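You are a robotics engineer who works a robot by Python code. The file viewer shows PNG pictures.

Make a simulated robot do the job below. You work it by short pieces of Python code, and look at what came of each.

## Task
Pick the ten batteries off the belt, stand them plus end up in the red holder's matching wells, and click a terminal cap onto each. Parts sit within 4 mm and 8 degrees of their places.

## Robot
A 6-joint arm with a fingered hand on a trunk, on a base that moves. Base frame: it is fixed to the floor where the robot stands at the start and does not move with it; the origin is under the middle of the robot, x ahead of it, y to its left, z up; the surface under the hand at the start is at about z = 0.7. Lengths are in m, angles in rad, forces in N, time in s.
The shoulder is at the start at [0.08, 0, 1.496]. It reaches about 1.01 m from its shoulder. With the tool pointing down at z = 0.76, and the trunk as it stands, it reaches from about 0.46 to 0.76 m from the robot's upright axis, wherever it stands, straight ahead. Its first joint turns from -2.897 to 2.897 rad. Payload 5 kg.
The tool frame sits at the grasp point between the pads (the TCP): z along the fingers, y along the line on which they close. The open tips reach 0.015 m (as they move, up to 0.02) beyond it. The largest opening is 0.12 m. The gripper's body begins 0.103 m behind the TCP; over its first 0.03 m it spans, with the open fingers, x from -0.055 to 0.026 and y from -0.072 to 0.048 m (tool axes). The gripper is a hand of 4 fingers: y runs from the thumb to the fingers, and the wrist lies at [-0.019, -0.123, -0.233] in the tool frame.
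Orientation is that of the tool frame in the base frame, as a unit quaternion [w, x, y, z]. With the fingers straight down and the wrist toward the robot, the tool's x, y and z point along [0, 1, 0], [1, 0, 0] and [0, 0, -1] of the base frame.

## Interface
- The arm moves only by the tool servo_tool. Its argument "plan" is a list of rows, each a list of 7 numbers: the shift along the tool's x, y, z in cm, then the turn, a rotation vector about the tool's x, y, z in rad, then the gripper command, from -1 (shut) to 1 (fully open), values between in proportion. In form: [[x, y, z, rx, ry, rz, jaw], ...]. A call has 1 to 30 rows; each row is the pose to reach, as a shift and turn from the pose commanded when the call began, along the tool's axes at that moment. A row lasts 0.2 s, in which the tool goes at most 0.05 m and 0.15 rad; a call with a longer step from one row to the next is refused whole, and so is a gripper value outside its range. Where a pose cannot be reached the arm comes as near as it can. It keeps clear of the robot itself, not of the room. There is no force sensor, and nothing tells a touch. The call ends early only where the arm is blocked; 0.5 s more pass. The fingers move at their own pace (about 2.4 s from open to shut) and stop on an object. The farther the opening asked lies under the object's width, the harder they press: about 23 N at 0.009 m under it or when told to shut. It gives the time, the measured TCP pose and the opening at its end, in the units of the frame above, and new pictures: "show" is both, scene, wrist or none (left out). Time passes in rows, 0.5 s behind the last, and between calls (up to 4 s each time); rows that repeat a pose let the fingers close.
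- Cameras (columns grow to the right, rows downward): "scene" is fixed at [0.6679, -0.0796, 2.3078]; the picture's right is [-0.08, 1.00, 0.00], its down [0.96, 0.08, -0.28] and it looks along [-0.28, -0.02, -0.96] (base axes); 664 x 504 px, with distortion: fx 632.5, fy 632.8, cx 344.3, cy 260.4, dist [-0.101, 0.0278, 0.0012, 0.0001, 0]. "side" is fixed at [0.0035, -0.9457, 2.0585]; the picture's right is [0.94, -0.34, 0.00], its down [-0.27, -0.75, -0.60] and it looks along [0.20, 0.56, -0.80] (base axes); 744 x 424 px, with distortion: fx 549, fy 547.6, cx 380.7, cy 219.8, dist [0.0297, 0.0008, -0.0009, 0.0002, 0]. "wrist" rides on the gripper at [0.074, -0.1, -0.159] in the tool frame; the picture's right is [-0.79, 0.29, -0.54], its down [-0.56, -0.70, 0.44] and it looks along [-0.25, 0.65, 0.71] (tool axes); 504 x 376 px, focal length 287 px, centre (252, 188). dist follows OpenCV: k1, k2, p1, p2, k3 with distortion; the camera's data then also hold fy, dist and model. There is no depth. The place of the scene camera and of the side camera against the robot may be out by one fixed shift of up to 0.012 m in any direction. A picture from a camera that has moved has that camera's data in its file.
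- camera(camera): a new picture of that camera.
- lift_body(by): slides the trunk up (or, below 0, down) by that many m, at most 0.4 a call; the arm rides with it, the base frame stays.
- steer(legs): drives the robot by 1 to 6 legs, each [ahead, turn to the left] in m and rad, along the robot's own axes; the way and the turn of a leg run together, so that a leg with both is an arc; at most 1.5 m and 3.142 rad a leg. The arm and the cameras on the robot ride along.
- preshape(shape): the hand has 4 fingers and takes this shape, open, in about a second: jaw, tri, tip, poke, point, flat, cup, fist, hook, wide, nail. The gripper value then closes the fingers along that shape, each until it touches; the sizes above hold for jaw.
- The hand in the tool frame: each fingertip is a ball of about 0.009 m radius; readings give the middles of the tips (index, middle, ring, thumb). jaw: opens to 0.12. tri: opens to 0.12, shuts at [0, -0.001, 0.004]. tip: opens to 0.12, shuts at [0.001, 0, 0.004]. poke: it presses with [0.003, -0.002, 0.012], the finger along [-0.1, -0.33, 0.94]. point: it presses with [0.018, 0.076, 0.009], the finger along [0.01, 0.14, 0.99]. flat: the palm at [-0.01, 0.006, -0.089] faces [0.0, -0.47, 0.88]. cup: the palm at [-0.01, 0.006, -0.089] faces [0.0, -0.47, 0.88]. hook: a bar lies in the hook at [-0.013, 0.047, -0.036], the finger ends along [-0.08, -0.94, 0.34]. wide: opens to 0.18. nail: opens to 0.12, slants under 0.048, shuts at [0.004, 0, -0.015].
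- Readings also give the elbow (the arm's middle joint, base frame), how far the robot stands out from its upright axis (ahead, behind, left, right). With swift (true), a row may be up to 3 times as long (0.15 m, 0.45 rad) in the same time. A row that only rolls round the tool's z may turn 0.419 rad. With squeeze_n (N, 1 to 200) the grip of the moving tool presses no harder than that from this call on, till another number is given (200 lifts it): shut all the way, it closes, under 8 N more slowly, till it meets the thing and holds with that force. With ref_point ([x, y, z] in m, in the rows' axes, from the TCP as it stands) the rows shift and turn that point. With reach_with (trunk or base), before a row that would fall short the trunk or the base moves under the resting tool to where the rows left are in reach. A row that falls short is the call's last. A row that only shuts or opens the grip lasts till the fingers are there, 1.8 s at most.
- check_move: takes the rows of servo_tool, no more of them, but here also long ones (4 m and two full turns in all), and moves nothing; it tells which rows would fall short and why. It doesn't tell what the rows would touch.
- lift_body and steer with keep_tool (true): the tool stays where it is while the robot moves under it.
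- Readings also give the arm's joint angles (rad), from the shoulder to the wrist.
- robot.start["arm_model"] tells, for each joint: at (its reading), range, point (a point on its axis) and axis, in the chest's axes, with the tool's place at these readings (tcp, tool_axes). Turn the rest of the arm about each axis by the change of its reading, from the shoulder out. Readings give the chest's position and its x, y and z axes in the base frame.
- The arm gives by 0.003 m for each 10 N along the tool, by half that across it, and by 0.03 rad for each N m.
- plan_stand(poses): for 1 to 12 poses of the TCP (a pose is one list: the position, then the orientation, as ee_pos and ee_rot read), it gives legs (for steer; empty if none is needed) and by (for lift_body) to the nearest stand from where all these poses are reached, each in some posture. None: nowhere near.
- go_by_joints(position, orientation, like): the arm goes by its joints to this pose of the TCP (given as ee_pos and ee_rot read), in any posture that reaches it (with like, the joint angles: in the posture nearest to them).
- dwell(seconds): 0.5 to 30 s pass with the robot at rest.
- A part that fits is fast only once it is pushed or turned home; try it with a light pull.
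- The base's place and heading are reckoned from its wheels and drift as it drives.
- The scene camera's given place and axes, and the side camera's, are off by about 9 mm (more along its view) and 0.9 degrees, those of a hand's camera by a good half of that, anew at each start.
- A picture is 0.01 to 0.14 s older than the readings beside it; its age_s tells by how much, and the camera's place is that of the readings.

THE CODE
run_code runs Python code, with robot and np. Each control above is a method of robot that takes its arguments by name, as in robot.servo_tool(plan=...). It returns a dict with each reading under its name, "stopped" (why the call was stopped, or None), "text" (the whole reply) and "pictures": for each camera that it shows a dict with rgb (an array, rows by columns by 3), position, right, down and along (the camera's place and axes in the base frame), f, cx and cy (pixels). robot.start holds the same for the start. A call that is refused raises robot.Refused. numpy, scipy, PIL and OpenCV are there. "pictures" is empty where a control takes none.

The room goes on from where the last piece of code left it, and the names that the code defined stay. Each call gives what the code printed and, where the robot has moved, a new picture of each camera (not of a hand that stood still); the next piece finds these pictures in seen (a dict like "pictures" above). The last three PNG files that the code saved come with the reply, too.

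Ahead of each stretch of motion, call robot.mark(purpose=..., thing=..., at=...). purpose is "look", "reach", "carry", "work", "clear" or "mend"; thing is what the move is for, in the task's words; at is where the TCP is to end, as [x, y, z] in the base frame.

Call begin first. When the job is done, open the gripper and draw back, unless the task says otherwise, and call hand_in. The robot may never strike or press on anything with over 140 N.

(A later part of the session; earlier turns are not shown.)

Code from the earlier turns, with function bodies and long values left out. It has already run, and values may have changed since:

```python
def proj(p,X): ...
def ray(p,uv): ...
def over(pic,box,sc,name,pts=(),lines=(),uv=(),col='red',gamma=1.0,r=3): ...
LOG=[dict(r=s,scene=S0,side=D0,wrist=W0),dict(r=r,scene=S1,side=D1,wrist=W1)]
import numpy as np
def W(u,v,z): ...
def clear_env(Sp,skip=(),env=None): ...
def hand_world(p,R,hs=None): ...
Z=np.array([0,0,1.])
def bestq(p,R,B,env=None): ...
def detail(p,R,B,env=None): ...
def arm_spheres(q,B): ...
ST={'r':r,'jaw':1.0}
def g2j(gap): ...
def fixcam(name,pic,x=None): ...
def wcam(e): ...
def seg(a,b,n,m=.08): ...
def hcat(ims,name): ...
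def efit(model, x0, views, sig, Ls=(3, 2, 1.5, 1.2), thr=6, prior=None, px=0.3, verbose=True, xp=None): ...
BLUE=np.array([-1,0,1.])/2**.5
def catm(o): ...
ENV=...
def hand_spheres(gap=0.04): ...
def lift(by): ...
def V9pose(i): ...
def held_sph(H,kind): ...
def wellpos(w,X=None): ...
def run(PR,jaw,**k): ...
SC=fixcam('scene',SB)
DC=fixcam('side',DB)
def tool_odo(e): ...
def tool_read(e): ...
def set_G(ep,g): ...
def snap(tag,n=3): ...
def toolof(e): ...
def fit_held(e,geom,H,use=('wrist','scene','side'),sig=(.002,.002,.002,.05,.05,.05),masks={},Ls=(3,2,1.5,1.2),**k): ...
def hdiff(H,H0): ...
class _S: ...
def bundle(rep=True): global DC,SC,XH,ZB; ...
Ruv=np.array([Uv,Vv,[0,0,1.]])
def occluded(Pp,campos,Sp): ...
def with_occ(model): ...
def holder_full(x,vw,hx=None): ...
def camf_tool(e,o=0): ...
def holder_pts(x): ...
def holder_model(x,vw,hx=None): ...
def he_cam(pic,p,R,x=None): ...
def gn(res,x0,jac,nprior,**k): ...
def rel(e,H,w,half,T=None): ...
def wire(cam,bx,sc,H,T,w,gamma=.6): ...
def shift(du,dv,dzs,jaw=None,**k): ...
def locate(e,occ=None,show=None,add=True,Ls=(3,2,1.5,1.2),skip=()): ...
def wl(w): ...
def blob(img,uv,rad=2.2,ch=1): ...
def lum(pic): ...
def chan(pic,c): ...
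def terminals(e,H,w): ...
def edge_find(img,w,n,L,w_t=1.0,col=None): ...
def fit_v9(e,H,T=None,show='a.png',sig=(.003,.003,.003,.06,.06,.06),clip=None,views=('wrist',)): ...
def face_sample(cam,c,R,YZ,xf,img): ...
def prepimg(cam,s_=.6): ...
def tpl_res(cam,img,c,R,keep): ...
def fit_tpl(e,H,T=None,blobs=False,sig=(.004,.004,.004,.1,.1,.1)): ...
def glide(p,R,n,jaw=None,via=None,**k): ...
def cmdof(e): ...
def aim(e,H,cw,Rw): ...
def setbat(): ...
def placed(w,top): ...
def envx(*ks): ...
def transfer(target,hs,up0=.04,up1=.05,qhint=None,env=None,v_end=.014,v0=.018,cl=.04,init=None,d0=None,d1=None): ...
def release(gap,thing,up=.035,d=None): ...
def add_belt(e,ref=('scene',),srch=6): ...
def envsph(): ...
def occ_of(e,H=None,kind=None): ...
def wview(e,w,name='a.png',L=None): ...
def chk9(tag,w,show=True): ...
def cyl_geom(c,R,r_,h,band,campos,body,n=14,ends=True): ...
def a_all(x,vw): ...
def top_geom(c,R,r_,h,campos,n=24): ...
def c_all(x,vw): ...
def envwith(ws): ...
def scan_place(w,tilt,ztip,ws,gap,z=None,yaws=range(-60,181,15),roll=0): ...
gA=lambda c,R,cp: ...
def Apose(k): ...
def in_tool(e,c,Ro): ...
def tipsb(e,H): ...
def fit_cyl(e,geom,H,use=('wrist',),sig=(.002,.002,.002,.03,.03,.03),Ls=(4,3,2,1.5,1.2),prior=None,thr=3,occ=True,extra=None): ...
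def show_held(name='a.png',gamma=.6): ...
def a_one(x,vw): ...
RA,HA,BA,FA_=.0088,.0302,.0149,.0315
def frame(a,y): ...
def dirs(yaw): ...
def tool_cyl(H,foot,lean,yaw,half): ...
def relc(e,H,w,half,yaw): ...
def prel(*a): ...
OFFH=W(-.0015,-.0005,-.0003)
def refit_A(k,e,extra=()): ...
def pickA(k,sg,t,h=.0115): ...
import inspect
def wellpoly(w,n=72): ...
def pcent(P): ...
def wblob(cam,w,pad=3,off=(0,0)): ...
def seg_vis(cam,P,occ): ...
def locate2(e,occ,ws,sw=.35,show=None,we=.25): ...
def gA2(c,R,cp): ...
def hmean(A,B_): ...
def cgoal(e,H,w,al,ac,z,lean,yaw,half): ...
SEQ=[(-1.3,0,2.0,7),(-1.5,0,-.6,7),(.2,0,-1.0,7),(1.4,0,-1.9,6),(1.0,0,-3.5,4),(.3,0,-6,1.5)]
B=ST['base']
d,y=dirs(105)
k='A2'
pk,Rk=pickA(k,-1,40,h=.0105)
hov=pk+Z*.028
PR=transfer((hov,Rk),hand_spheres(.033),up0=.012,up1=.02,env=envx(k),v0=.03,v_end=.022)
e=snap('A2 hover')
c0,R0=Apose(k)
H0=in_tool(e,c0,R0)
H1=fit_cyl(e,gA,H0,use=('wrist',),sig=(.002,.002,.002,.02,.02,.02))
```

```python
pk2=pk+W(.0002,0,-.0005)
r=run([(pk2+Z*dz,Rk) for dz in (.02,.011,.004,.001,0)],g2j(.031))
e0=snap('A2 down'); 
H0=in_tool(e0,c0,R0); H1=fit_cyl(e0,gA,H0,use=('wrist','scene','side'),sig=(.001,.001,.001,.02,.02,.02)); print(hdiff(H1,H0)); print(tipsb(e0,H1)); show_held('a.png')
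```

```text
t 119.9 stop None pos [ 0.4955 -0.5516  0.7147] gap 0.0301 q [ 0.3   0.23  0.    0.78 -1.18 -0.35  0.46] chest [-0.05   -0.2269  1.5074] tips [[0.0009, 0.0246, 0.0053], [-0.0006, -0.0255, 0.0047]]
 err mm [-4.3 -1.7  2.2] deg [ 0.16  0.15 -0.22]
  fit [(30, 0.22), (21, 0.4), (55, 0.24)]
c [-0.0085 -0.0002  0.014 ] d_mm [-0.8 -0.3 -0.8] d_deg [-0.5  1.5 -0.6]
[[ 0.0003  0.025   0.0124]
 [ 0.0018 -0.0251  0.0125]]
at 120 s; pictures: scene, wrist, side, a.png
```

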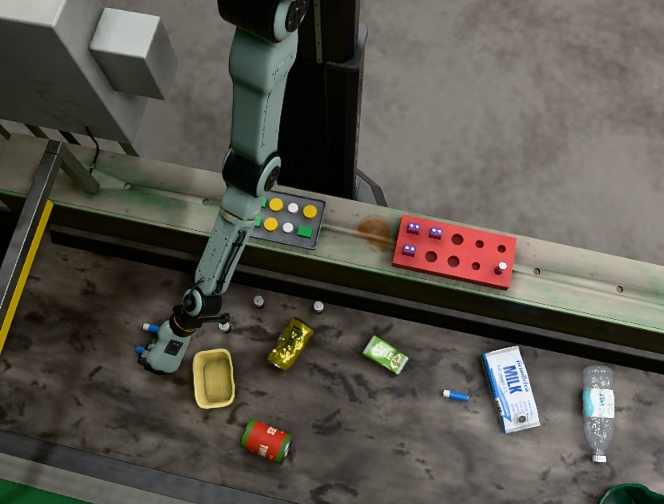

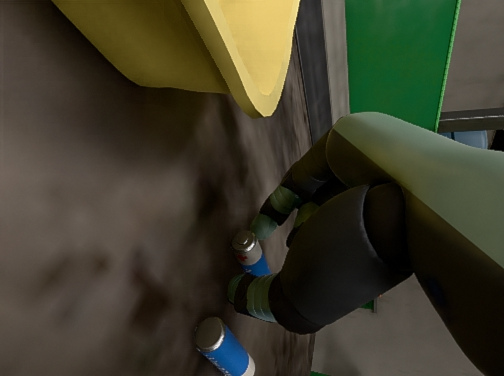

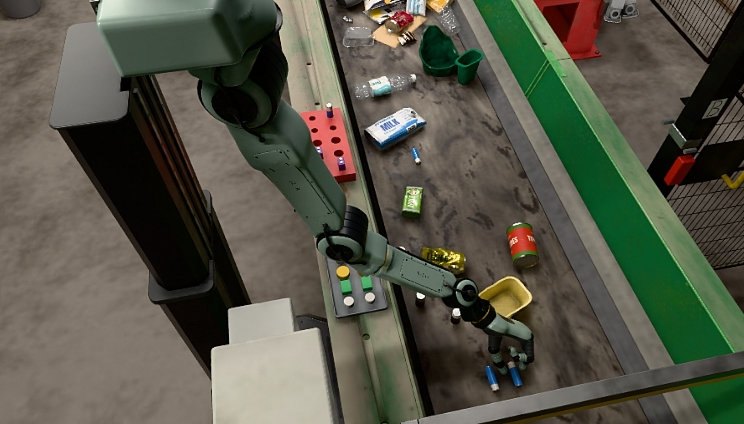

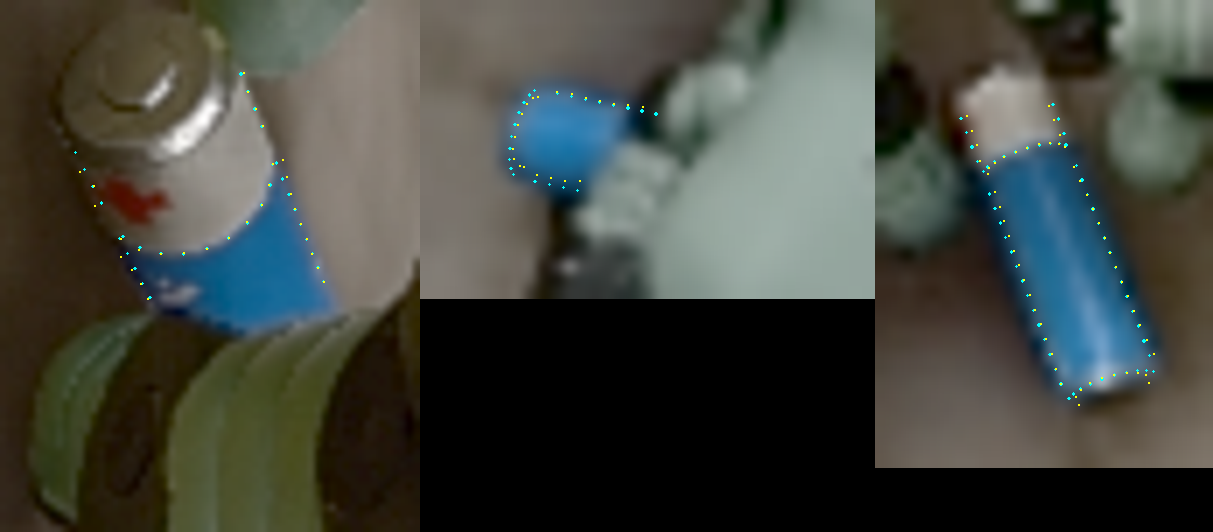

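```python
p,R=ST['cmd']
r=run([(p,R)],-1,squeeze_n=14)
print(r['fingertips'])
robot.mark(purpose='carry',thing='blue battery',at=list(map(float,wellpos('a2')+[0,0,.05])))
r=run([(p+Z*dz,R) for dz in (0,.003,.009,.018,.028)],-1)
e=snap('A2 lifted'); H0=dict(c=H1['c']+[0,-.002,0],R=H1['R'])
H=fit_cyl(e,gA,H0,use=('wrist','scene','side')); print(hdiff(H,H0)); print(tipsb(e,H)); show_held('a.png')
```

```text
t 120.7 stop None pos [ 0.4972 -0.5511  0.7166] gap 0.0100 q [ 0.3   0.23  0.    0.78 -1.18 -0.35  0.47] chest [-0.0499 -0.2268  1.5075] tips [[0.001, 0.0176, 0.0057], [-0.0002, -0.0159, 0.0046]]
 err mm [-2.6 -1.2  4.1] deg [-0.11 -0.09 -0.21]
[[0.001, 0.0176, 0.0057], [-0.0106, -0.004, -0.0545], [-0.0328, -0.0073, -0.0663], [-0.0002, -0.0159, 0.0046]]
t 122.2 stop None pos [ 0.4971 -0.5502  0.7413] gap 0.0112 q [ 0.3   0.17  0.    0.96 -0.91 -0.41  0.18] chest [-0.0498 -0.2269  1.5074] tips [[0.0022, 0.0148, 0.005], [-0.0002, -0.0159, 0.0046]]
 err mm [-2.7 -0.3  0.8] deg [ 0.05  0.05 -0.27]
  fit [(18, 0.32), (19, 0.68), (43, 0.21)]
c [-0.0071 -0.0004  0.0146] d_mm [1.4 1.8 0.5] d_deg [-1.2  0.5 -1.3]
[[ 0.0009  0.0158  0.0126]
 [ 0.0028 -0.0149  0.0125]]
at 122 s; pictures: scene, wrist, side, a.png
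```

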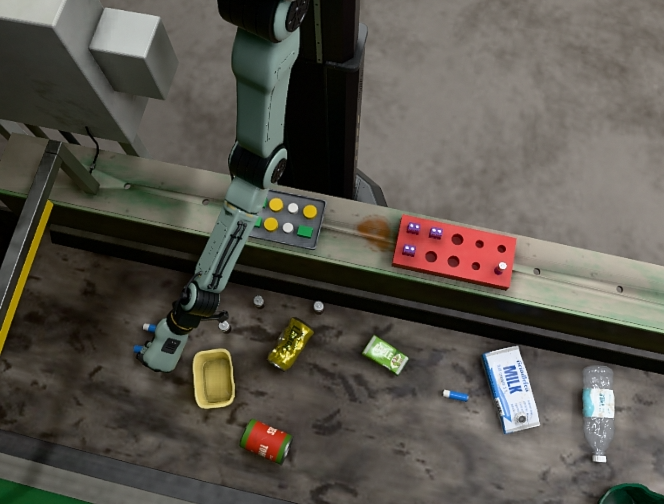

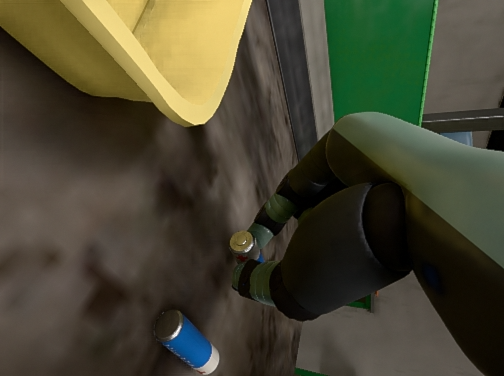

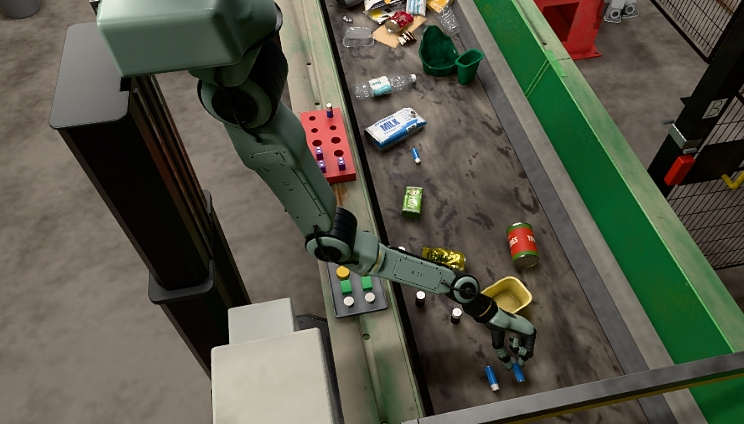

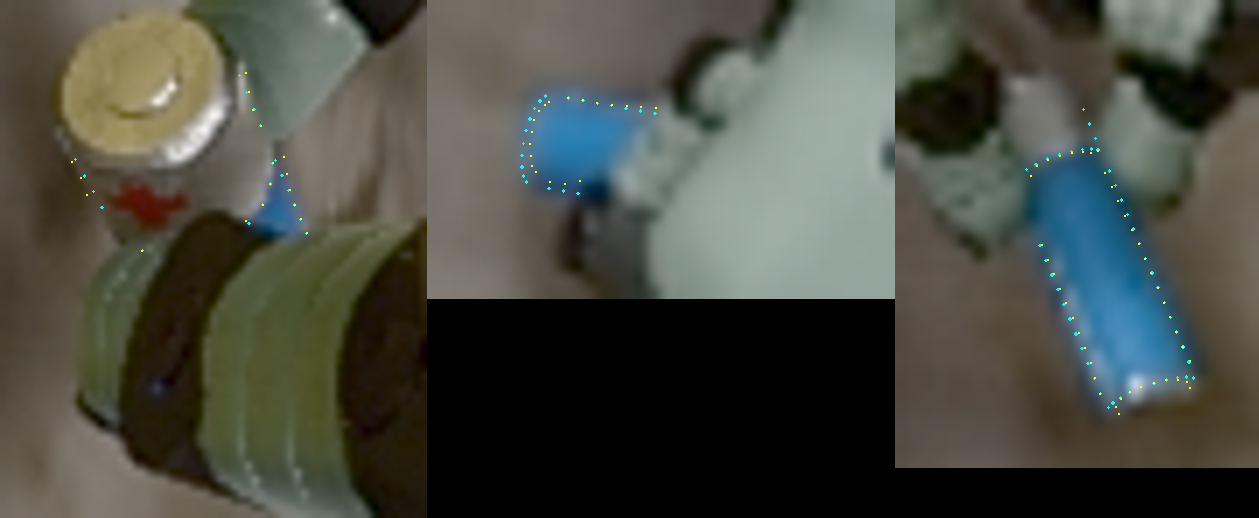

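```python
ENV.pop('A2',None); HELD=H; eL=e
def vis_scan(H,w,yaws,geom,half,kind,lean=6,gap=.014):
    for yw in yaws:
        pt,Rt=tool_cyl(H,wellpos(w)+Z*.005,lean,yw,half); sc,q=bestq(pt,Rt,ST['base'])
        if q is None: print(yw,'none'); continue
        S_=np.r_[hand_world(pt,Rt,hand_spheres(gap)[:-8]),arm_spheres(q,ST['base']),envsph()]; o=[]
        for cp in (SC['position'],DC['position'],pt+Rt@[.074,-.1,-.159]):
            Pp,_,V=geom(pt+Rt@H['c'],Rt@H['R'],cp)[:3]; V=V&~occluded(Pp,cp,S_ if len(o)<2 else S_[:len(hand_spheres(gap))-8]); lo=Pp[:,2]<wellpos(w)[2]+.022; o.append('%d/%d'%((V&lo).sum(),V.sum()))
        p2,R2=tool_cyl(H,wellpos(w)-Z*.02,0,yw,half)
        print(yw,'sc %.2f'%sc,np.round(q,2),'scene,side,wrist low/all',o,'clr %.3f'%clear_env(hand_world(p2,R2,hand_spheres(gap+.018)))[0])
vis_scan(H,'a2',range(-45,106,15),gA,FA_,'A')
```

```text
-45 sc 1.20 [-1.72  0.07  0.    1.62 -1.06 -1.71  2.7 ] scene,side,wrist low/all ['12/43', '0/16', '0/24'] clr 0.011
-30 sc 1.43 [-1.67 -0.07  0.    1.79 -1.02 -1.46  2.53] scene,side,wrist low/all ['10/43', '0/3', '0/24'] clr 0.011
-15 sc 1.43 [-1.56 -0.2   0.    1.91 -0.91 -1.15  2.32] scene,side,wrist low/all ['7/43', '0/0', '0/24'] clr 0.011
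0 sc 1.08 [-1.36 -0.28  0.    1.97 -0.64 -0.82  1.95] scene,side,wrist low/all ['7/44', '0/0', '0/24'] clr 0.013
15 sc 0.68 [-1.13 -0.28  0.    1.98 -0.04 -0.64  1.24] scene,side,wrist low/all ['8/43', '0/2', '0/24'] clr 0.014
30 sc 0.81 [-0.92 -0.22  0.    1.92  0.55 -0.78  0.55] scene,side,wrist low/all ['11/43', '0/8', '0/24'] clr 0.014
45 sc 1.57 [-0.79 -0.1   0.    1.82  0.84 -1.04  0.19] scene,side,wrist low/all ['14/39', '14/23', '0/24'] clr 0.014
60 sc 1.99 [-0.73  0.04  0.    1.66  0.97 -1.28 -0.04] scene,side,wrist low/all ['14/34', '17/30', '0/24'] clr 0.014
75 sc 2.34 [-0.73  0.2   0.    1.46  1.04 -1.49 -0.22] scene,side,wrist low/all ['13/39', '19/40', '0/24'] clr 0.007
90 sc 1.75 [-0.75  0.37  0.    1.22  1.05 -1.66 -0.4 ] scene,side,wrist low/all ['10/39', '19/43', '0/24'] clr -0.003
105 sc 1.13 [-0.8   0.55  0.    0.92  1.01 -1.78 -0.61] scene,side,wrist low/all ['6/38', '0/0', '0/24'] clr -0.008
at 122 s; pictures: none, as the robot has not moved
```

```python
yaw=60; w='a2'; d,y=dirs(yaw)
pt,Rt=tool_cyl(H,wellpos(w)-d*.0015+Z*.0055,7,yaw,FA_); pt=pt-OFFH
hs=np.r_[hand_spheres(.016),held_sph(H,'A')]
PR=transfer((pt,Rt),hs,up0=.03,up1=.04,v0=.03); print(len(PR))
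```

```text
q goal [-0.73  0.05  0.    1.65  0.99 -1.28 -0.04] cost 0.54 rows 27 arm (0.047, 'tray', 12, 0) hand (0.003, 'holder', 54, 26) col 0.030 jm 0.56 q4min 1.01 |q6|min 0.43
  mid-path rows 80 arm (0.056, 'tray', 12, 1) hand (0.033, 'holder', 54, 72) col 0.030 jm 0.55 q4min 1.13 |q6|min 0.49
27
at 122 s; pictures: none, as the robot has not moved
```

```python
r=run(PR,-1)
e=snap('A2 hover'); H0=H
locate(e,occ_of(e,H,'A'),show='c.png',skip=('r1','r2','r3','a4','a2'))
H=fit_cyl(e,gA,H0,use=('wrist','scene','side')); print(hdiff(H,H0)); print(prel(e,H,w,FA_,yaw)); show_held('a.png'); wview(e,w,'b.png')
```

```text
t 127.9 stop None pos [0.2697 0.2045 0.9803] gap 0.0101 q [-0.73  0.05  0.    1.64  0.99 -1.28 -0.04] chest [-0.0498 -0.2268  1.5074] tips [[0.0023, 0.0151, 0.0062], [0.0016, -0.0158, 0.0028]]
 err mm [-2.3 -1.1 -1.1] deg [-0.3  -0.09 -0.08]
  locate n 105 corr mm [ 0.8  0.7 -0.3] [-0.1 -0.3  0.4] sd [0.12 0.17 0.28] tool-cmd [-1.4 -0.5 -1.1]
  fit [(13, 0.16), (6, 0.4), (25, 0.38)]
c [-0.007  -0.0007  0.0156] d_mm [ 0.1 -0.3  1. ] d_deg [ 1.3 -0.2  1.5]
foot along,across,z mm [-2.  -1.4  4.2] lean [6.6 2.1]
at 128 s; pictures: scene, wrist, side, c.png, a.png, b.png
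```

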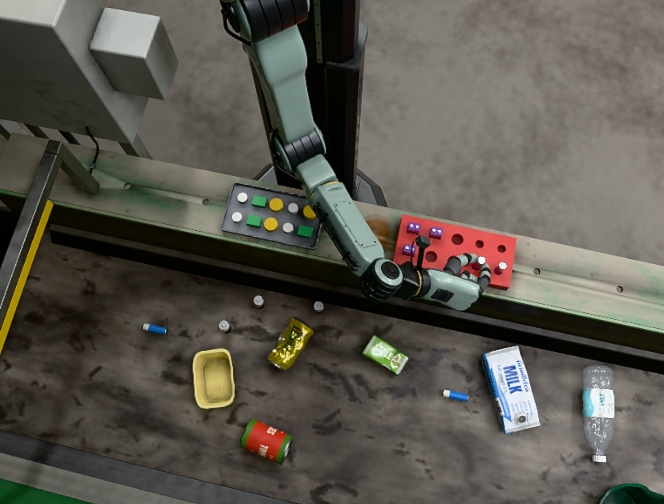

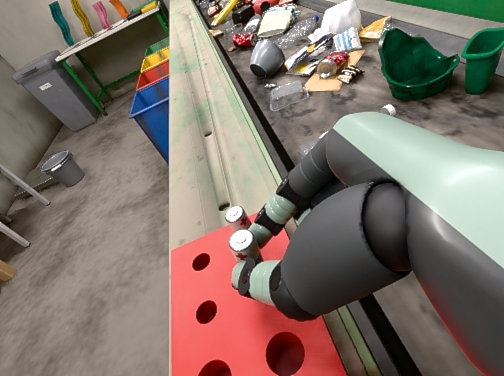

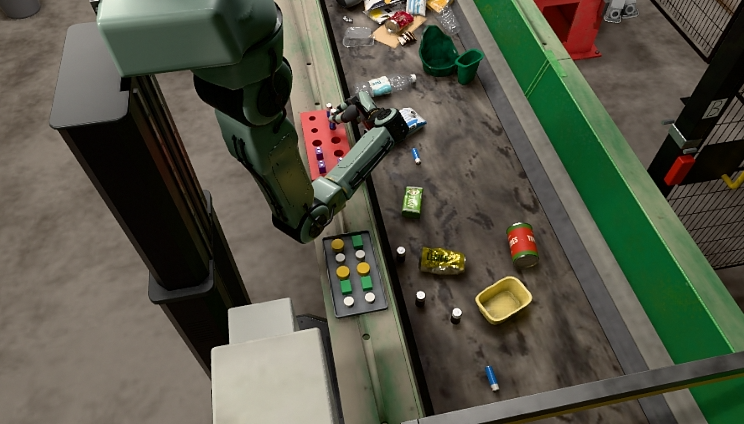

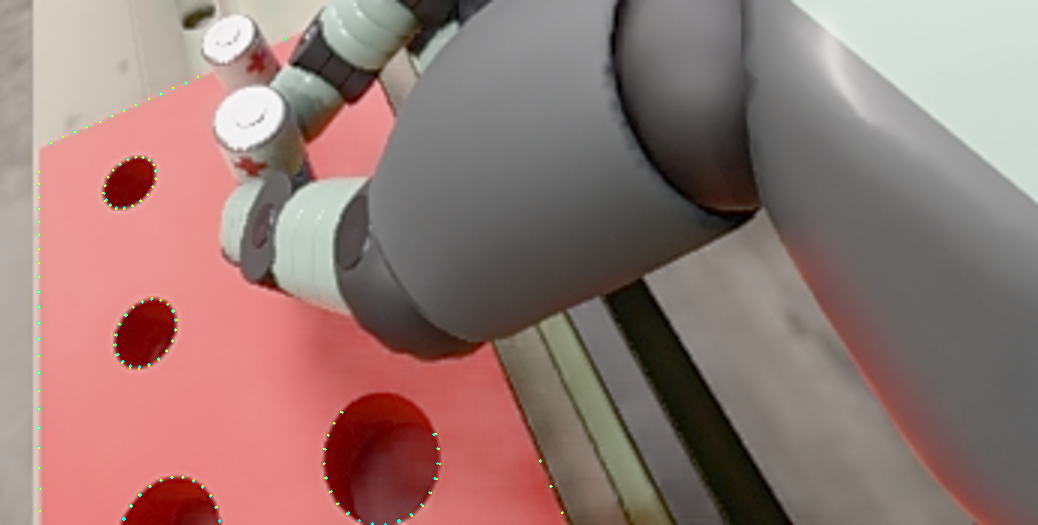

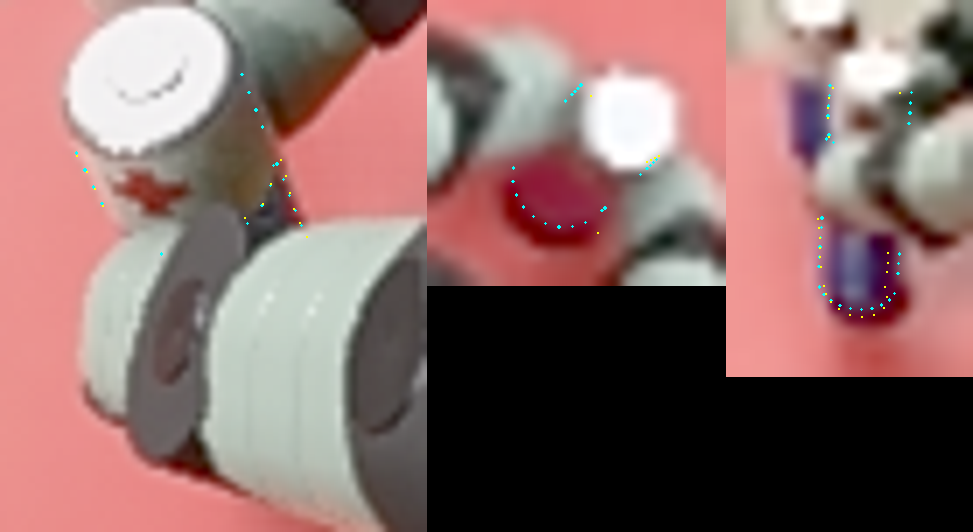

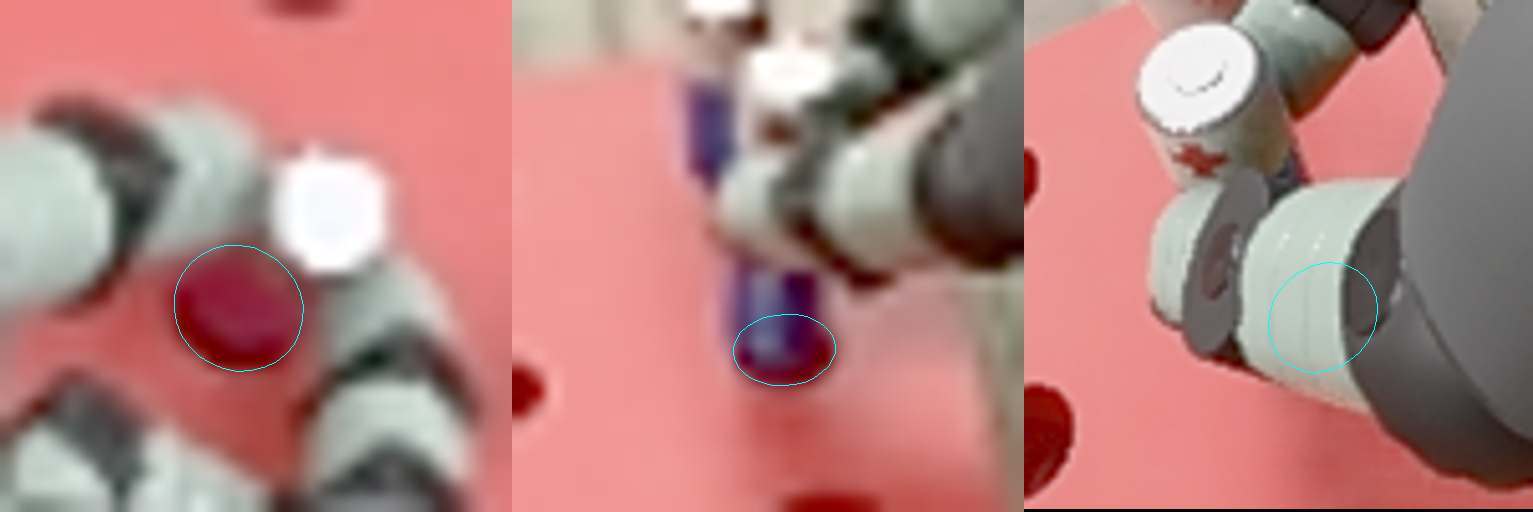

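```python
from scipy import ndimage as ndi
def disc_c(cam,uv,rad,lo=.86,hi=.96):
    g=cam['rgb'].astype(float).min(2); yy,xx=np.mgrid[:g.shape[0],:g.shape[1]]; c=np.array(uv,float)
    for i in range(3):
        m=(xx-c[0])**2+(yy-c[1])**2<rad**2; mx=np.percentile(g[m],90); a=np.clip((g/mx-lo)/(hi-lo),0,1)*m
        lab,n=ndi.label(a>.05); s_=ndi.sum(a,lab,range(1,n+1)); k_=lab==1+np.argmax(s_); fl=ndi.binary_erosion(ndi.binary_fill_holes(ndi.binary_closing(k_)),iterations=1); a=np.where(fl,1,a*k_)
        c=np.array([(a*xx).sum(),(a*yy).sum()])/a.sum()
    return c,a.sum(),mx
def tri_rays(cams,uvs,wts=None):
    A=np.zeros((3,3));b=np.zeros(3)
    for i,(c,u) in enumerate(zip(cams,uvs)):
        d_=ray(c,np.array([u]))[0]; d_/=np.linalg.norm(d_); M=(np.eye(3)-np.outer(d_,d_))*(1 if wts is None else wts[i]); A+=M; b+=M@c['position']
    X=np.linalg.solve(A,b); return X,[np.round(proj(c,X)[0]-u,2) for c,u in zip(cams,uvs)]
def top_tri(e,X0,r_,use=('wrist','scene','side'),**k):
    cs=[wcam(e) if c=='wrist' else fixcam(c,e[c]) for c in use]; us=[];ar=[]
    for c in cs:
        D=np.linalg.norm(X0-c['position']); u,a,mx=disc_c(c,proj(c,X0)[0],r_*c['f']/D*1.15+1,**k); us.append(u); ar.append((round(a,1),mx))
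    X,rs=tri_rays(cs,us,[(c['f']/np.linalg.norm(X0-c['position']))**2 for c in cs]); return X,rs,ar,cs,us
X,rs,ar,_,_=top_tri(e,wellpos('a4')+Z*.044,.009,use=('wrist','scene')); print('a4',np.round(1000*Ruv@(X-wellpos('a4')),1),rs,ar)
X,rs,ar,_,_=top_tri(eL,wellpos('a4')+Z*.044,.009,use=('side','scene')); print('a4',np.round(1000*Ruv@(X-wellpos('a4')),1),rs,ar)
p_,R_=toolof(e); X0=p_+R_@(H['c']+H['R'][:,2]*.0315)
X,rs,ar,cs,us=top_tri(e,X0,.009); print('held',np.round(1000*Ruv@(X-X0),1),rs,ar)
crop_=lambda c,u,h,s:over(c,(int(u[0])-h,int(u[1])-h,int(u[0])+h,int(u[1])+h),s,None,uv=[u])
hcat([crop_(cs[0],us[0],25,10),crop_(cs[1],us[1],12,20),crop_(cs[2],us[2]+[0,8],16,15)],'a.png')
```

```text
a4 [-1.  -0.2 41.3] [array([ 0.04, -0.  ]), array([ 0.03, -0.09])] [(178.4, 234.0), (33.7, 242.0)]
a4 [-0.7 -0.3 41.9] [array([0.09, 0.04]), array([ 0.04, -0.06])] [(12.6, 238.0), (33.8, 241.4)]
held [ 0.1  1.6 -0.8] [array([ 0.03, -0.06]), array([-0.06, -0.05]), array([-0.13,  0.13])] [(332.5, 234.0), (33.4, 247.9), (12.6, 241.0)]
at 128 s; pictures: a.png
```

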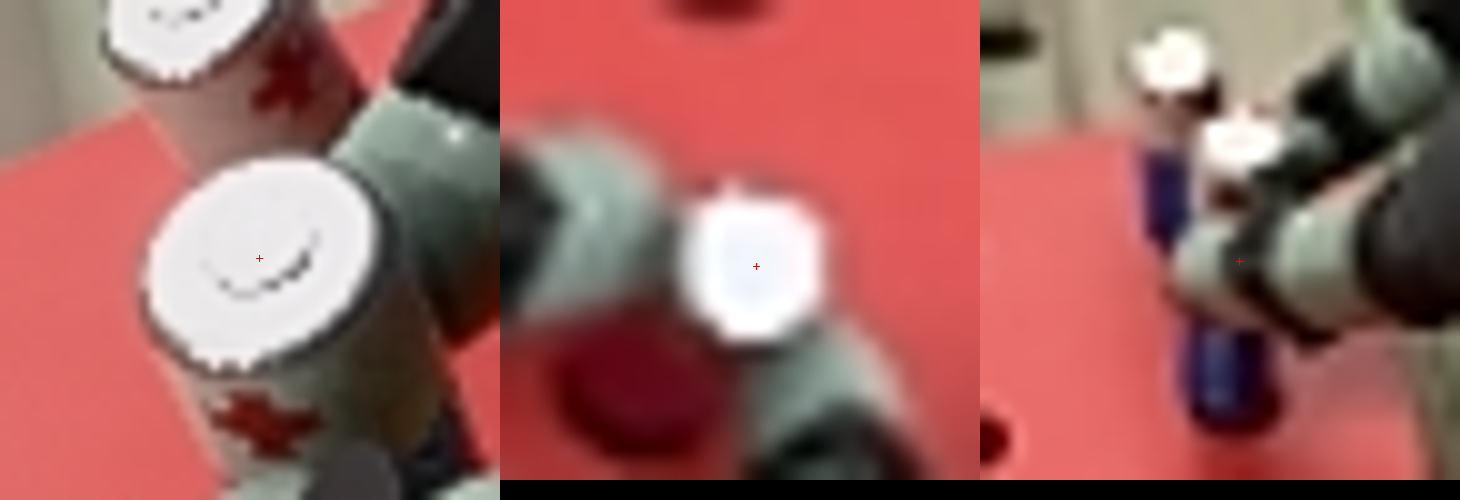

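```python
LA=.0617
def foot_fit(e,top,f0,r_,Ln,cols,zmax=.02,show='a.png',Ls=(2,1.5,1.2,1.0),thr=4,gap=.014,use=('scene','side'),sig=.0015):
    T=toolof(e); ft=np.array(e['r']['fingertips']); hs=hand_spheres(np.linalg.norm(ft[0]-ft[3])-.018)[:-8].copy(); hs[:,3]+=.001; Sp=np.r_[hand_world(*T,hs),envsph()]
    def fr(x):
        h=np.r_[f0[:2]+x,0]-np.r_[top[:2],0]; ax=-h+Z*np.sqrt(Ln**2-h@h); ax/=Ln; return top-ax*Ln,frame(ax,np.array([0,1.,0]))
    def mod(x,vw):
        f,R=fr(x); R=R if abs(R[2,2])>.9 else R[:,[1,2,0]]; cl=R.T@(vw['cam']['position']-f); a0=np.arctan2(cl[1],cl[0]); L=[]
        for s_ in (-1,1):
            a=a0+s_*np.pi/2*.995; o=np.array([np.cos(a),np.sin(a),0]); Pp,Tt=seg(o*r_+[0,0,.003],o*r_+[0,0,zmax+.012],12,.02); L.append((Pp,Tt,np.full(12,True),np.tile(o,(12,1)),np.tile(cols[vw['n']][0],(12,1))))
        a=a0+np.linspace(-1.2,1.2,14); o=np.c_[np.cos(a),np.sin(a),0*a]; L.append((o*r_+[0,0,.001],np.c_[-np.sin(a),np.cos(a),0*a],np.full(14,True),o-Z,np.tile(cols[vw['n']][1],(14,1))))
        Pp,Tt,V,O,C=catm(L); return Pp@R.T+f,Tt@R.T,V,O@R.T,C
    vs=[dict(cam=wcam(e) if c=='wrist' else fixcam(c,e[c]),occ=Sp,n=c,Lk=2 if c=='wrist' else 1) for c in use]; m=with_occ(mod)
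    x=efit(m,np.zeros(2),vs,[sig]*2,Ls=Ls,thr=thr); print('  sd',np.round(1000*efit.sd,2)); fit_held.last=(m,x,vs)
    if show: show_held(show)
    return fr(x)
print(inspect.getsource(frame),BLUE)
f0=p_+R_@(H['c']-H['R'][:,2]*FA_); top=X
cols={'side':([-.8,-.4,-.2],[-.3,.4,.9]),'scene':([-.8,-.4,-.3],[.5,.5,.7])}
f,Rf=foot_fit(e,top,f0,RA,LA,cols); ax=(top-f)/LA
print(np.round(1000*np.array([d,y,Z])@(f-wellpos(w)),1),np.degrees([ax@d,ax@y]))
```

```text
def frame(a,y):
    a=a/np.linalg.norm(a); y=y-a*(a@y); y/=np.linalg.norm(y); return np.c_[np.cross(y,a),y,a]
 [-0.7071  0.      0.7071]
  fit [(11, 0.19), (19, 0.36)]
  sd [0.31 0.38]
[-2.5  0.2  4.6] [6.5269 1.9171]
at 128 s; pictures: a.png
```

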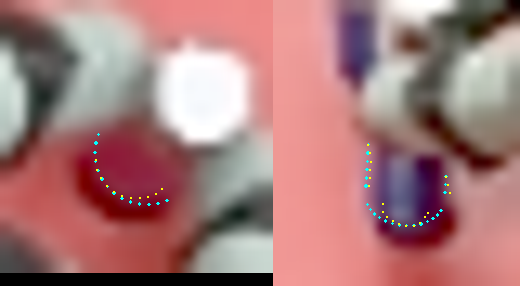

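```python
def Hfrom(e,f,Rf,half): return in_tool(e,f+Rf[:,2]*half,Rf)
H=Hfrom(e,f,Rf,FA_); print(prel(e,H,w,FA_,yaw))
PR=[cgoal(e,H,w,*s,yaw,.0312) for s in SEQ]
print(np.round([1000*Ruv@(p_-ST['cmd'][0]) for p_,_ in PR],1))
eh=e; Hh=H
r=run(PR,-1)
def chk_top(e,H,w,yaw,r_=.009,ht=.0302,Ln=LA,skip=(),use=('wrist','scene','side'),kind='A'):
    locate(e,occ_of(e,H,kind),skip=tuple(FULL)+(w,),add=False)
    p_,R_=toolof(e); X0=p_+R_@(H['c']+H['R'][:,2]*ht); X,rs,ar,cs,us=top_tri(e,X0,r_,use=use); d,y=dirs(yaw); M=np.array([d,y,Z])
    print('  top - expected',np.round(1000*M@(X-X0),1),'top rel well',np.round(1000*M@(X-wellpos(w)),1),'foot z ~%.1f'%(1000*(X[2]-wellpos(w)[2]-Ln)),np.ravel(rs)); return X
FULL=['r1','r2','r3','a4']
e=snap('A2 in 6'); X=chk_top(e,H,w,yaw); wview(e,w,'b.png')
```

```text
foot along,across,z mm [-2.5  0.2  4.6] lean [6.5 1.9]
[[  0.5  -2.3  -3. ]
 [  0.3  -2.2  -5.6]
 [  1.8  -3.1  -6. ]
 [  2.1  -3.3  -6.7]
 [  0.4  -2.3  -7.9]
 [ -1.9  -0.9 -10. ]]
t 129.6 stop None pos [0.2686 0.2043 0.9712] gap 0.0101 q [-0.75  0.02  0.    1.68  0.92 -1.24 -0.07] chest [-0.0498 -0.2268  1.5074] tips [[0.0023, 0.0151, 0.0062], [0.0016, -0.0158, 0.0028]]
 err mm [-1.3 -0.7 -0.2] deg [-0.26 -0.04 -0.13]
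  locate n 117 corr mm [-0.  -0.1  0.5] [-0.5  0.4  1.6] sd [0.1  0.15 0.25] tool-cmd [-1.1 -0.5  0.3]
  top - expected [ 0.7 -0.7  0.6] top rel well [ 2.9 -0.5 57.5] foot z ~-4.2 [-0.03  0.03  0.01  0.06  0.08 -0.08]
at 130 s; pictures: scene, wrist, side, b.png
```

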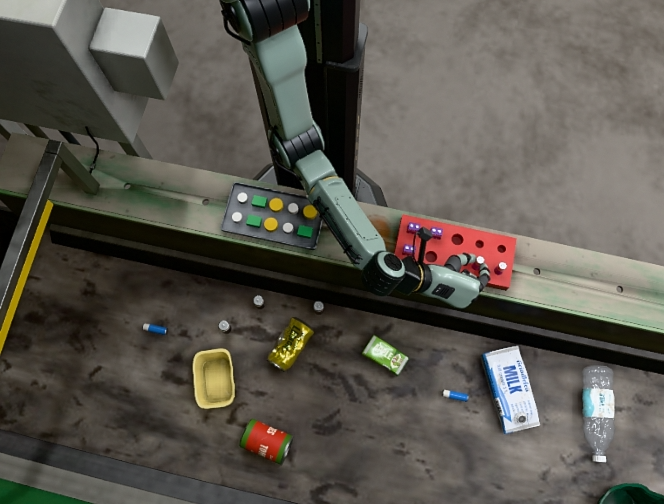

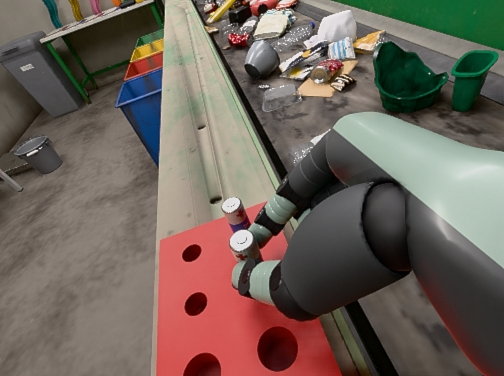

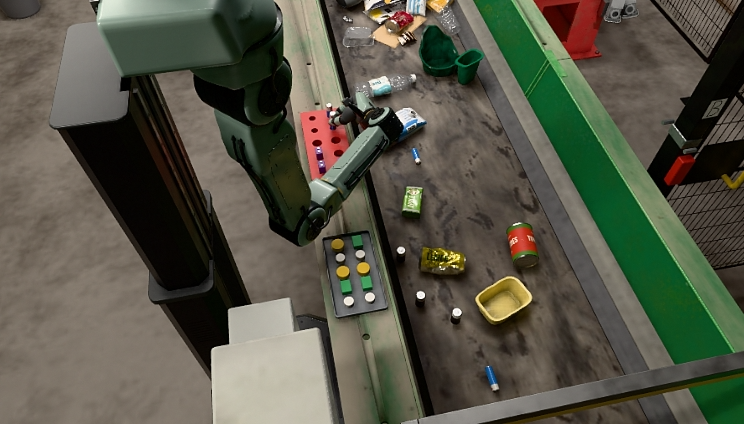

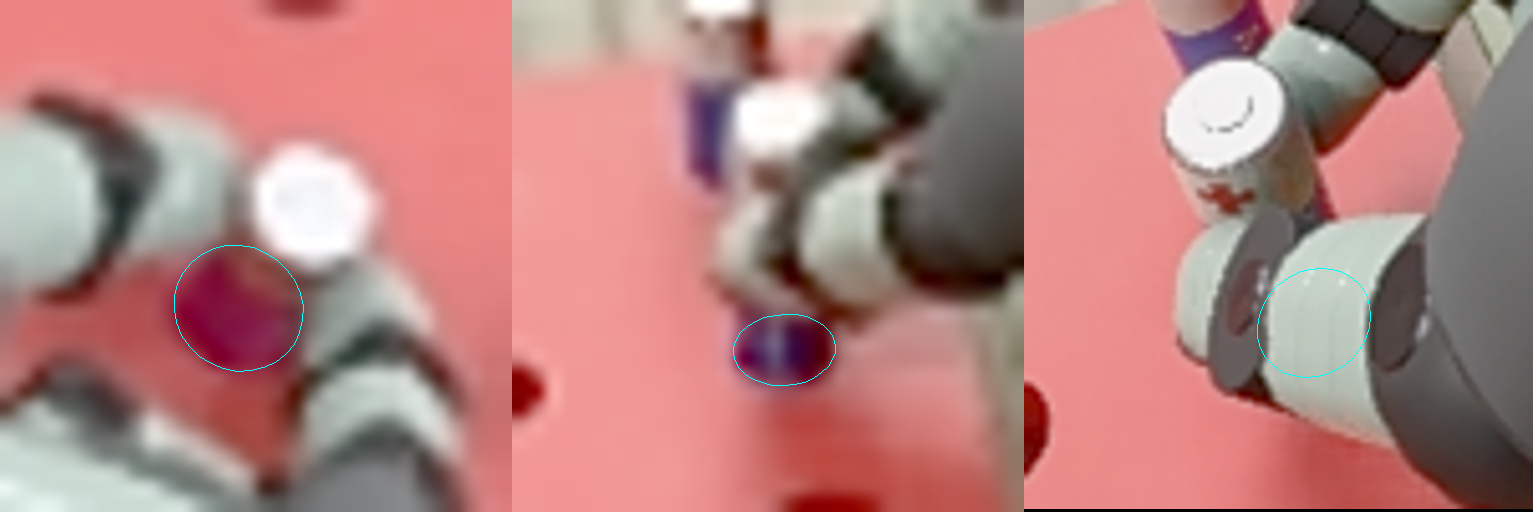

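```python
SEQ2=[(0,.2,-9,.7),(-.2,.3,-13,.2),(-.2,.3,-17,0),(-.2,.3,-19.5,0)]
PR=[cgoal(eh,Hh,w,*s,yaw,.0312) for s in SEQ2]
r=run(PR,-1)
e=snap('A2 down'); X=chk_top(e,H,w,yaw)
```

```text
t 130.7 stop None pos [0.2671 0.2061 0.9571] gap 0.0101 q [-0.77  0.02  0.    1.66  0.91 -1.22 -0.09] chest [-0.0498 -0.2267  1.5074] tips [[0.0023, 0.0151, 0.0062], [0.0016, -0.0158, 0.0028]]
 err mm [-1.7 -0.1 -1. ] deg [ 0.04  0.27 -0.22]
  locate n 115 corr mm [1.4 0.2 0.6] [-0.8  0.   2.2] sd [0.09 0.15 0.24] tool-cmd [-1.2 -0.4 -0.1]
  top - expected [ 0.5 -0.3  0.4] top rel well [ 0.6  0.2 43.3] foot z ~-18.4 [-0.    0.02  0.03 -0.01  0.05 -0.06]
at 131 s; pictures: scene, wrist, side
```

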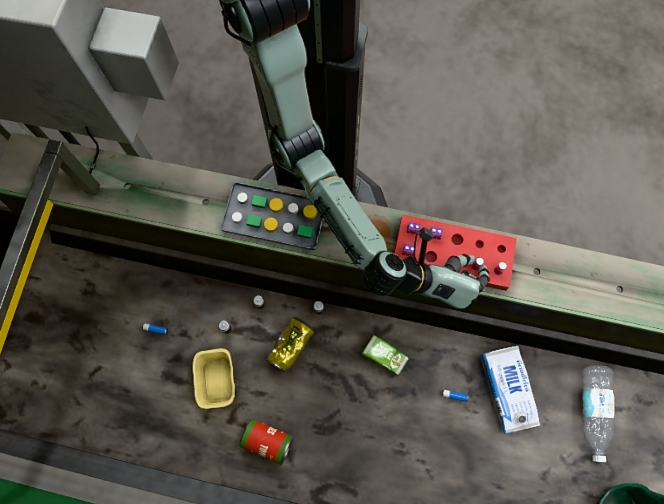

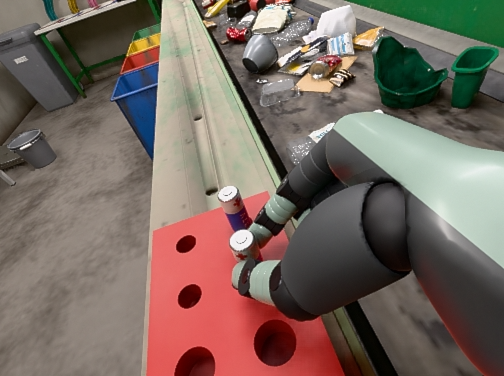

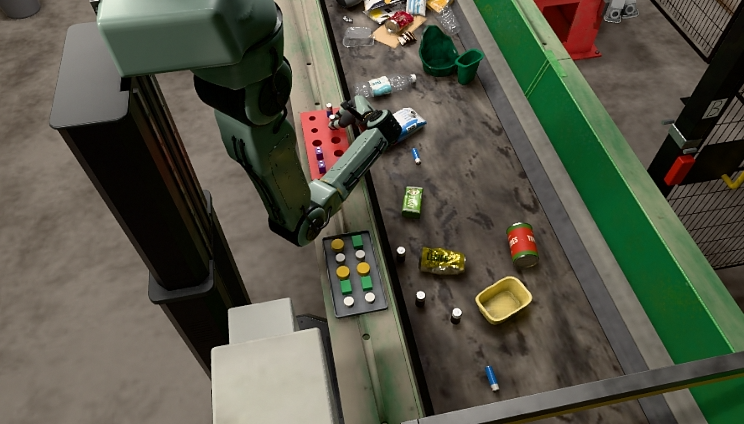

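```python
placed('a2',.975); FULL.append('a2')
for k,w_,ws in (('A1','a3',[]),('A4','a1',['a3'])):
  for zc in (1.505,1.48,1.46):
    B=np.r_[ST['base'][:3],zc]
    for t in (15,22,30):
        p,R=pickA(k,1,t,h=.0105); sc,q=bestq(p,R,B); hc=clear_env(hand_world(p,R,hand_spheres(.03)),env=envx(k,'belt'))
        Hp=dict(c=R.T@(Apose(k)[0]-p),R=R.T@Apose(k)[1]); ev=envwith(ws); o=[]
        for yw in (75,90,105,120,135):
            pt,Rt=tool_cyl(Hp,wellpos(w_)+Z*-.02,0,yw,FA_); s2,q2=bestq(pt,Rt,B,ev); h2=clear_env(hand_world(pt,Rt,hand_spheres(.03)),env=ev); o.append('%d:%.1f/%.0f'%(yw,s2,1000*h2[0]))
        print(k,zc,t,'pick %.2f'%sc,np.round(q,2) if q is not None else None,'%.3f %s'%hc[:2],' '.join(o))
```

```text
A1 1.505 15 pick 0.44 [ 0.85  0.53  0.    0.38  0.91 -0.84 -1.37] 0.077 ledge 75:0.4/14 90:0.9/14 105:1.3/14 120:1.5/14 135:0.4/3
A1 1.505 22 pick -9.00 None 0.076 curtain 75:0.6/14 90:1.0/14 105:1.4/14 120:1.5/14 135:1.1/11
A1 1.505 30 pick -9.00 None 0.052 curtain 75:0.7/14 90:1.1/14 105:1.4/14 120:1.4/14 135:1.3/14
A1 1.48 15 pick 0.78 [ 0.85  0.41  0.    0.69  0.79 -0.97 -1.18] 0.077 ledge 75:0.5/14 90:0.9/14 105:1.4/14 120:1.5/14 135:0.7/3
A1 1.48 22 pick -9.00 None 0.076 curtain 75:0.6/14 90:1.0/14 105:1.4/14 120:1.5/14 135:1.3/11
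A1 1.48 30 pick -9.00 None 0.052 curtain 75:0.7/14 90:1.1/14 105:1.4/14 120:1.4/14 135:1.3/14
A1 1.46 15 pick 0.79 [ 0.85  0.36  0.    0.84  0.75 -1.04 -1.1 ] 0.077 ledge 75:0.5/14 90:1.0/14 105:1.4/14 120:1.5/14 135:0.9/3
A1 1.46 22 pick 0.74 [ 0.88  0.48  0.    0.6   0.84 -1.07 -1.18] 0.076 curtain 75:0.6/14 90:1.0/14 105:1.4/14 120:1.5/14 135:1.3/11
A1 1.46 30 pick -9.00 None 0.052 curtain 75:0.7/14 90:1.1/14 105:1.4/14 120:1.4/14 135:1.3/14
A4 1.505 15 pick -9.00 None 0.075 milk 75:0.7/-8 90:1.1/-3 105:1.5/6 120:1.6/11 135:0.4/3
A4 1.505 22 pick -9.00 None 0.073 juice 75:0.8/-8 90:1.3/-3 105:1.6/6 120:1.5/11 135:1.0/12
A4 1.505 30 pick -9.00 None 0.056 juice 75:1.0/-8 90:1.3/-3 105:1.6/6 120:1.4/11 135:1.0/14
A4 1.48 15 pick -9.00 None 0.075 milk 75:0.7/-8 90:1.1/-3 105:1.5/6 120:1.6/11 135:0.6/3
A4 1.48 22 pick -9.00 None 0.073 juice 75:0.8/-8 90:1.3/-3 105:1.6/6 120:1.5/11 135:1.0/12
A4 1.48 30 pick -9.00 None 0.056 juice 75:1.0/-8 90:1.3/-3 105:1.6/6 120:1.4/11 135:1.0/14
A4 1.46 15 pick 0.66 [-0.91  0.58  0.    0.45 -0.74 -0.56  1.55] 0.075 milk 75:0.8/-8 90:1.1/-3 105:1.5/6 120:1.6/11 135:0.8/3
A4 1.46 22 pick 0.64 [-0.88  0.5   0.    0.56 -0.67 -0.46  1.54] 0.073 juice 75:0.8/-8 90:1.2/-3 105:1.6/6 120:1.5/11 135:1.0/12
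A4 1.46 30 pick 0.44 [-0.84  0.45  0.    0.59 -0.66 -0.32  1.59] 0.056 juice 75:1.0/-8 90:1.3/-3 105:1.5/6 120:1.4/11 135:1.0/14
at 131 s; pictures: none, as the robot has not moved
```

```python
p,R=ST['cmd']; d,y=dirs(60); dd=-d*.008+Z*.036
robot.mark(purpose='clear',thing='blue battery',at=list(map(float,p+dd)))
run([(p-Z*.001,R)]*2+[(p+dd*t,R) for t in (.15,.55,1)],[-1]+[g2j(.031)]*4)
k='A4'; pk,Rk=pickA(k,1,22,h=.0105); hov=pk+Z*.078
PR=transfer((hov,Rk),hand_spheres(.033),up0=.012,up1=.01,env=envx(k),v0=.03,v_end=.03); print(len(PR))
```

```text
t 133.0 stop None pos [0.2601 0.2115 0.994 ] gap 0.0309 q [-0.79  0.02  0.    1.77  0.87 -1.26  0.01] chest [-0.05   -0.2268  1.5074] tips [[0.0006, 0.0255, 0.0049], [0.0004, -0.0252, 0.004]]
 err mm [-2.3  0.4 -0.1] deg [-0.13  0.11 -0.2 ]
  q goal [-0.88  0.41  0.    0.82 -0.51 -0.61  1.35] cost 0.16 rows 13 arm (0.062, 'in_r2', 12, 12) hand (0.014, 'in_a2', 0, 0) col 0.068 jm 0.72 q4min 0.82 |q6|min 0.61
  mid-path rows 80 arm (0.065, 'in_r2', 12, 79) hand (0.022, 'in_a2', 0, 0) col 0.068 jm 0.71 q4min 0.88 |q6|min 0.65
13
at 133 s; pictures: scene, wrist, side
```

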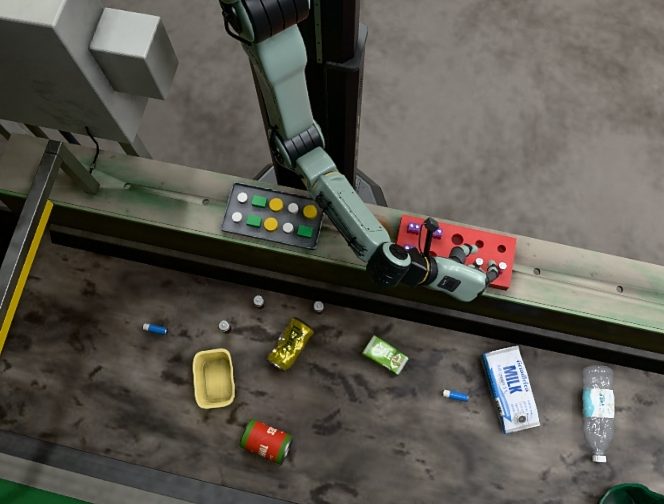

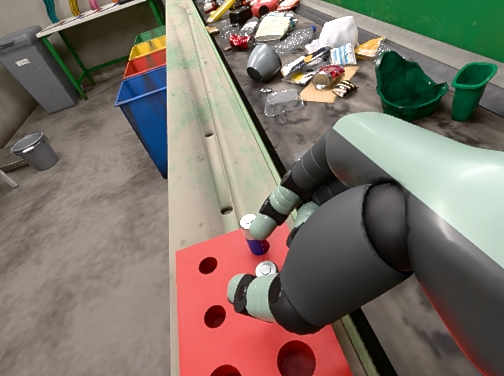

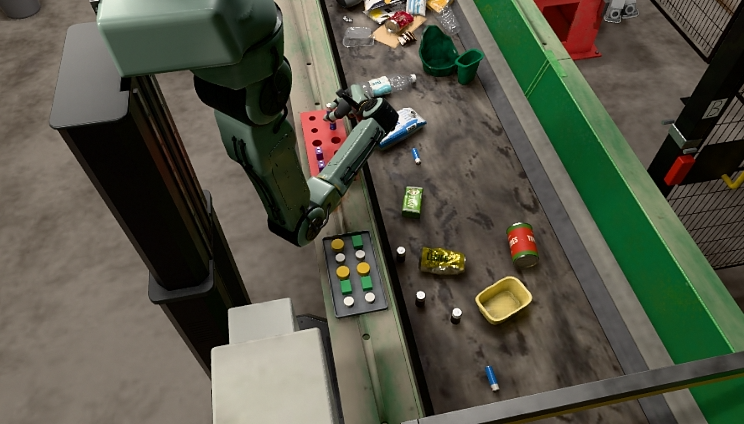

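```python
for zc in (1.465,1.46,1.455): print(detail(pk,Rk,np.r_[ST['base'][:3],zc]))
robot.mark(purpose='reach',thing='blue battery',at=list(map(float,pk)))
r=run(PR,g2j(.031))
```

```text
sc 0.69 z 1.47 q [-0.88  0.52  0.    0.5  -0.72 -0.44  1.59] env 0.028 ledge/8 col 0.103
sc 0.64 z 1.46 q [-0.88  0.5   0.    0.56 -0.67 -0.46  1.54] env 0.025 in_r2/12 col 0.101
sc 0.56 z 1.46 q [-0.88  0.48  0.    0.62 -0.64 -0.49  1.5 ] env 0.022 in_r2/12 col 0.100
t 136.1 stop None pos [0.5359 0.1973 0.7935] gap 0.0309 q [-0.88  0.41  0.    0.82 -0.51 -0.61  1.35] chest [-0.0498 -0.2266  1.5074] tips [[0.0006, 0.0255, 0.0049], [0.0004, -0.0252, 0.004]]
 err mm [-1.1 -0.8  2.5] deg [-0.1   0.19 -0.07]
at 136 s; pictures: scene, wrist, side
```

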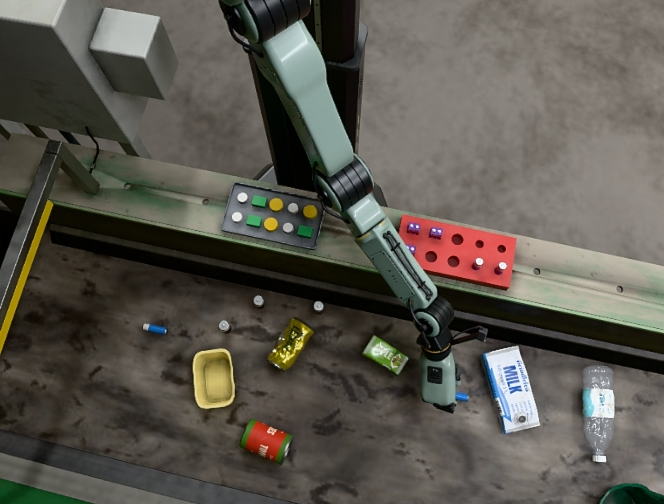

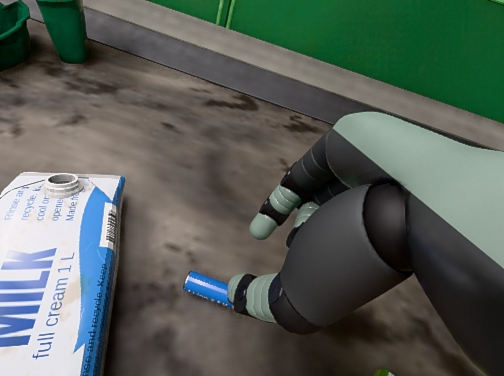

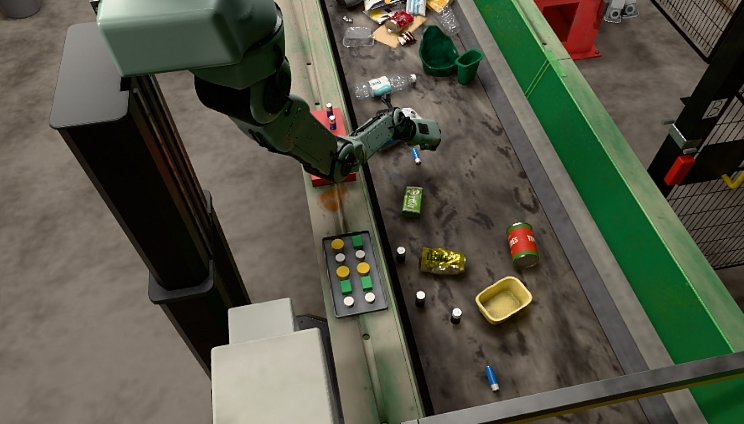

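```python
lift(-.045)
e=snap('A4 hover'); c0,R0=Apose(k); H0=in_tool(e,c0,R0)
H1=fit_cyl(e,gA,H0,use=('wrist','scene','side'),sig=(.001,.001,.001,.02,.02,.02)); print(hdiff(H1,H0)); print(tipsb(e,H1)); show_held('a.png')
print('tool-cmd',1000*Ruv@(toolof(e)[0]-e['cmd'][0]), 'fit corr', -1000*Ruv@toolof(e)[1]@(H1['c']-H0['c']))
```

```text
t 137.2 stop None pos [0.536  0.1976 0.7479] gap 0.0309 q [-0.88  0.42  0.    0.82 -0.51 -0.61  1.35] chest [-0.0492 -0.2281  1.4633] tips [[0.0006, 0.0255, 0.0049], [0.0004, -0.0252, 0.004]]
  fit [(39, 0.28), (31, 0.14), (22, 0.23)]
c [-0.0002 -0.0021  0.0437] d_mm [ 0.  -0.5  1.9] d_deg [ 0.  -0.6 -0. ]
[[ 0.0361 -0.0276  0.0141]
 [ 0.037   0.0231  0.0145]]
tool-cmd [-1.8757 -0.8024  1.6878] fit corr [ 0.4873 -0.7294  1.8017]
at 137 s; pictures: scene, wrist, side, a.png
```

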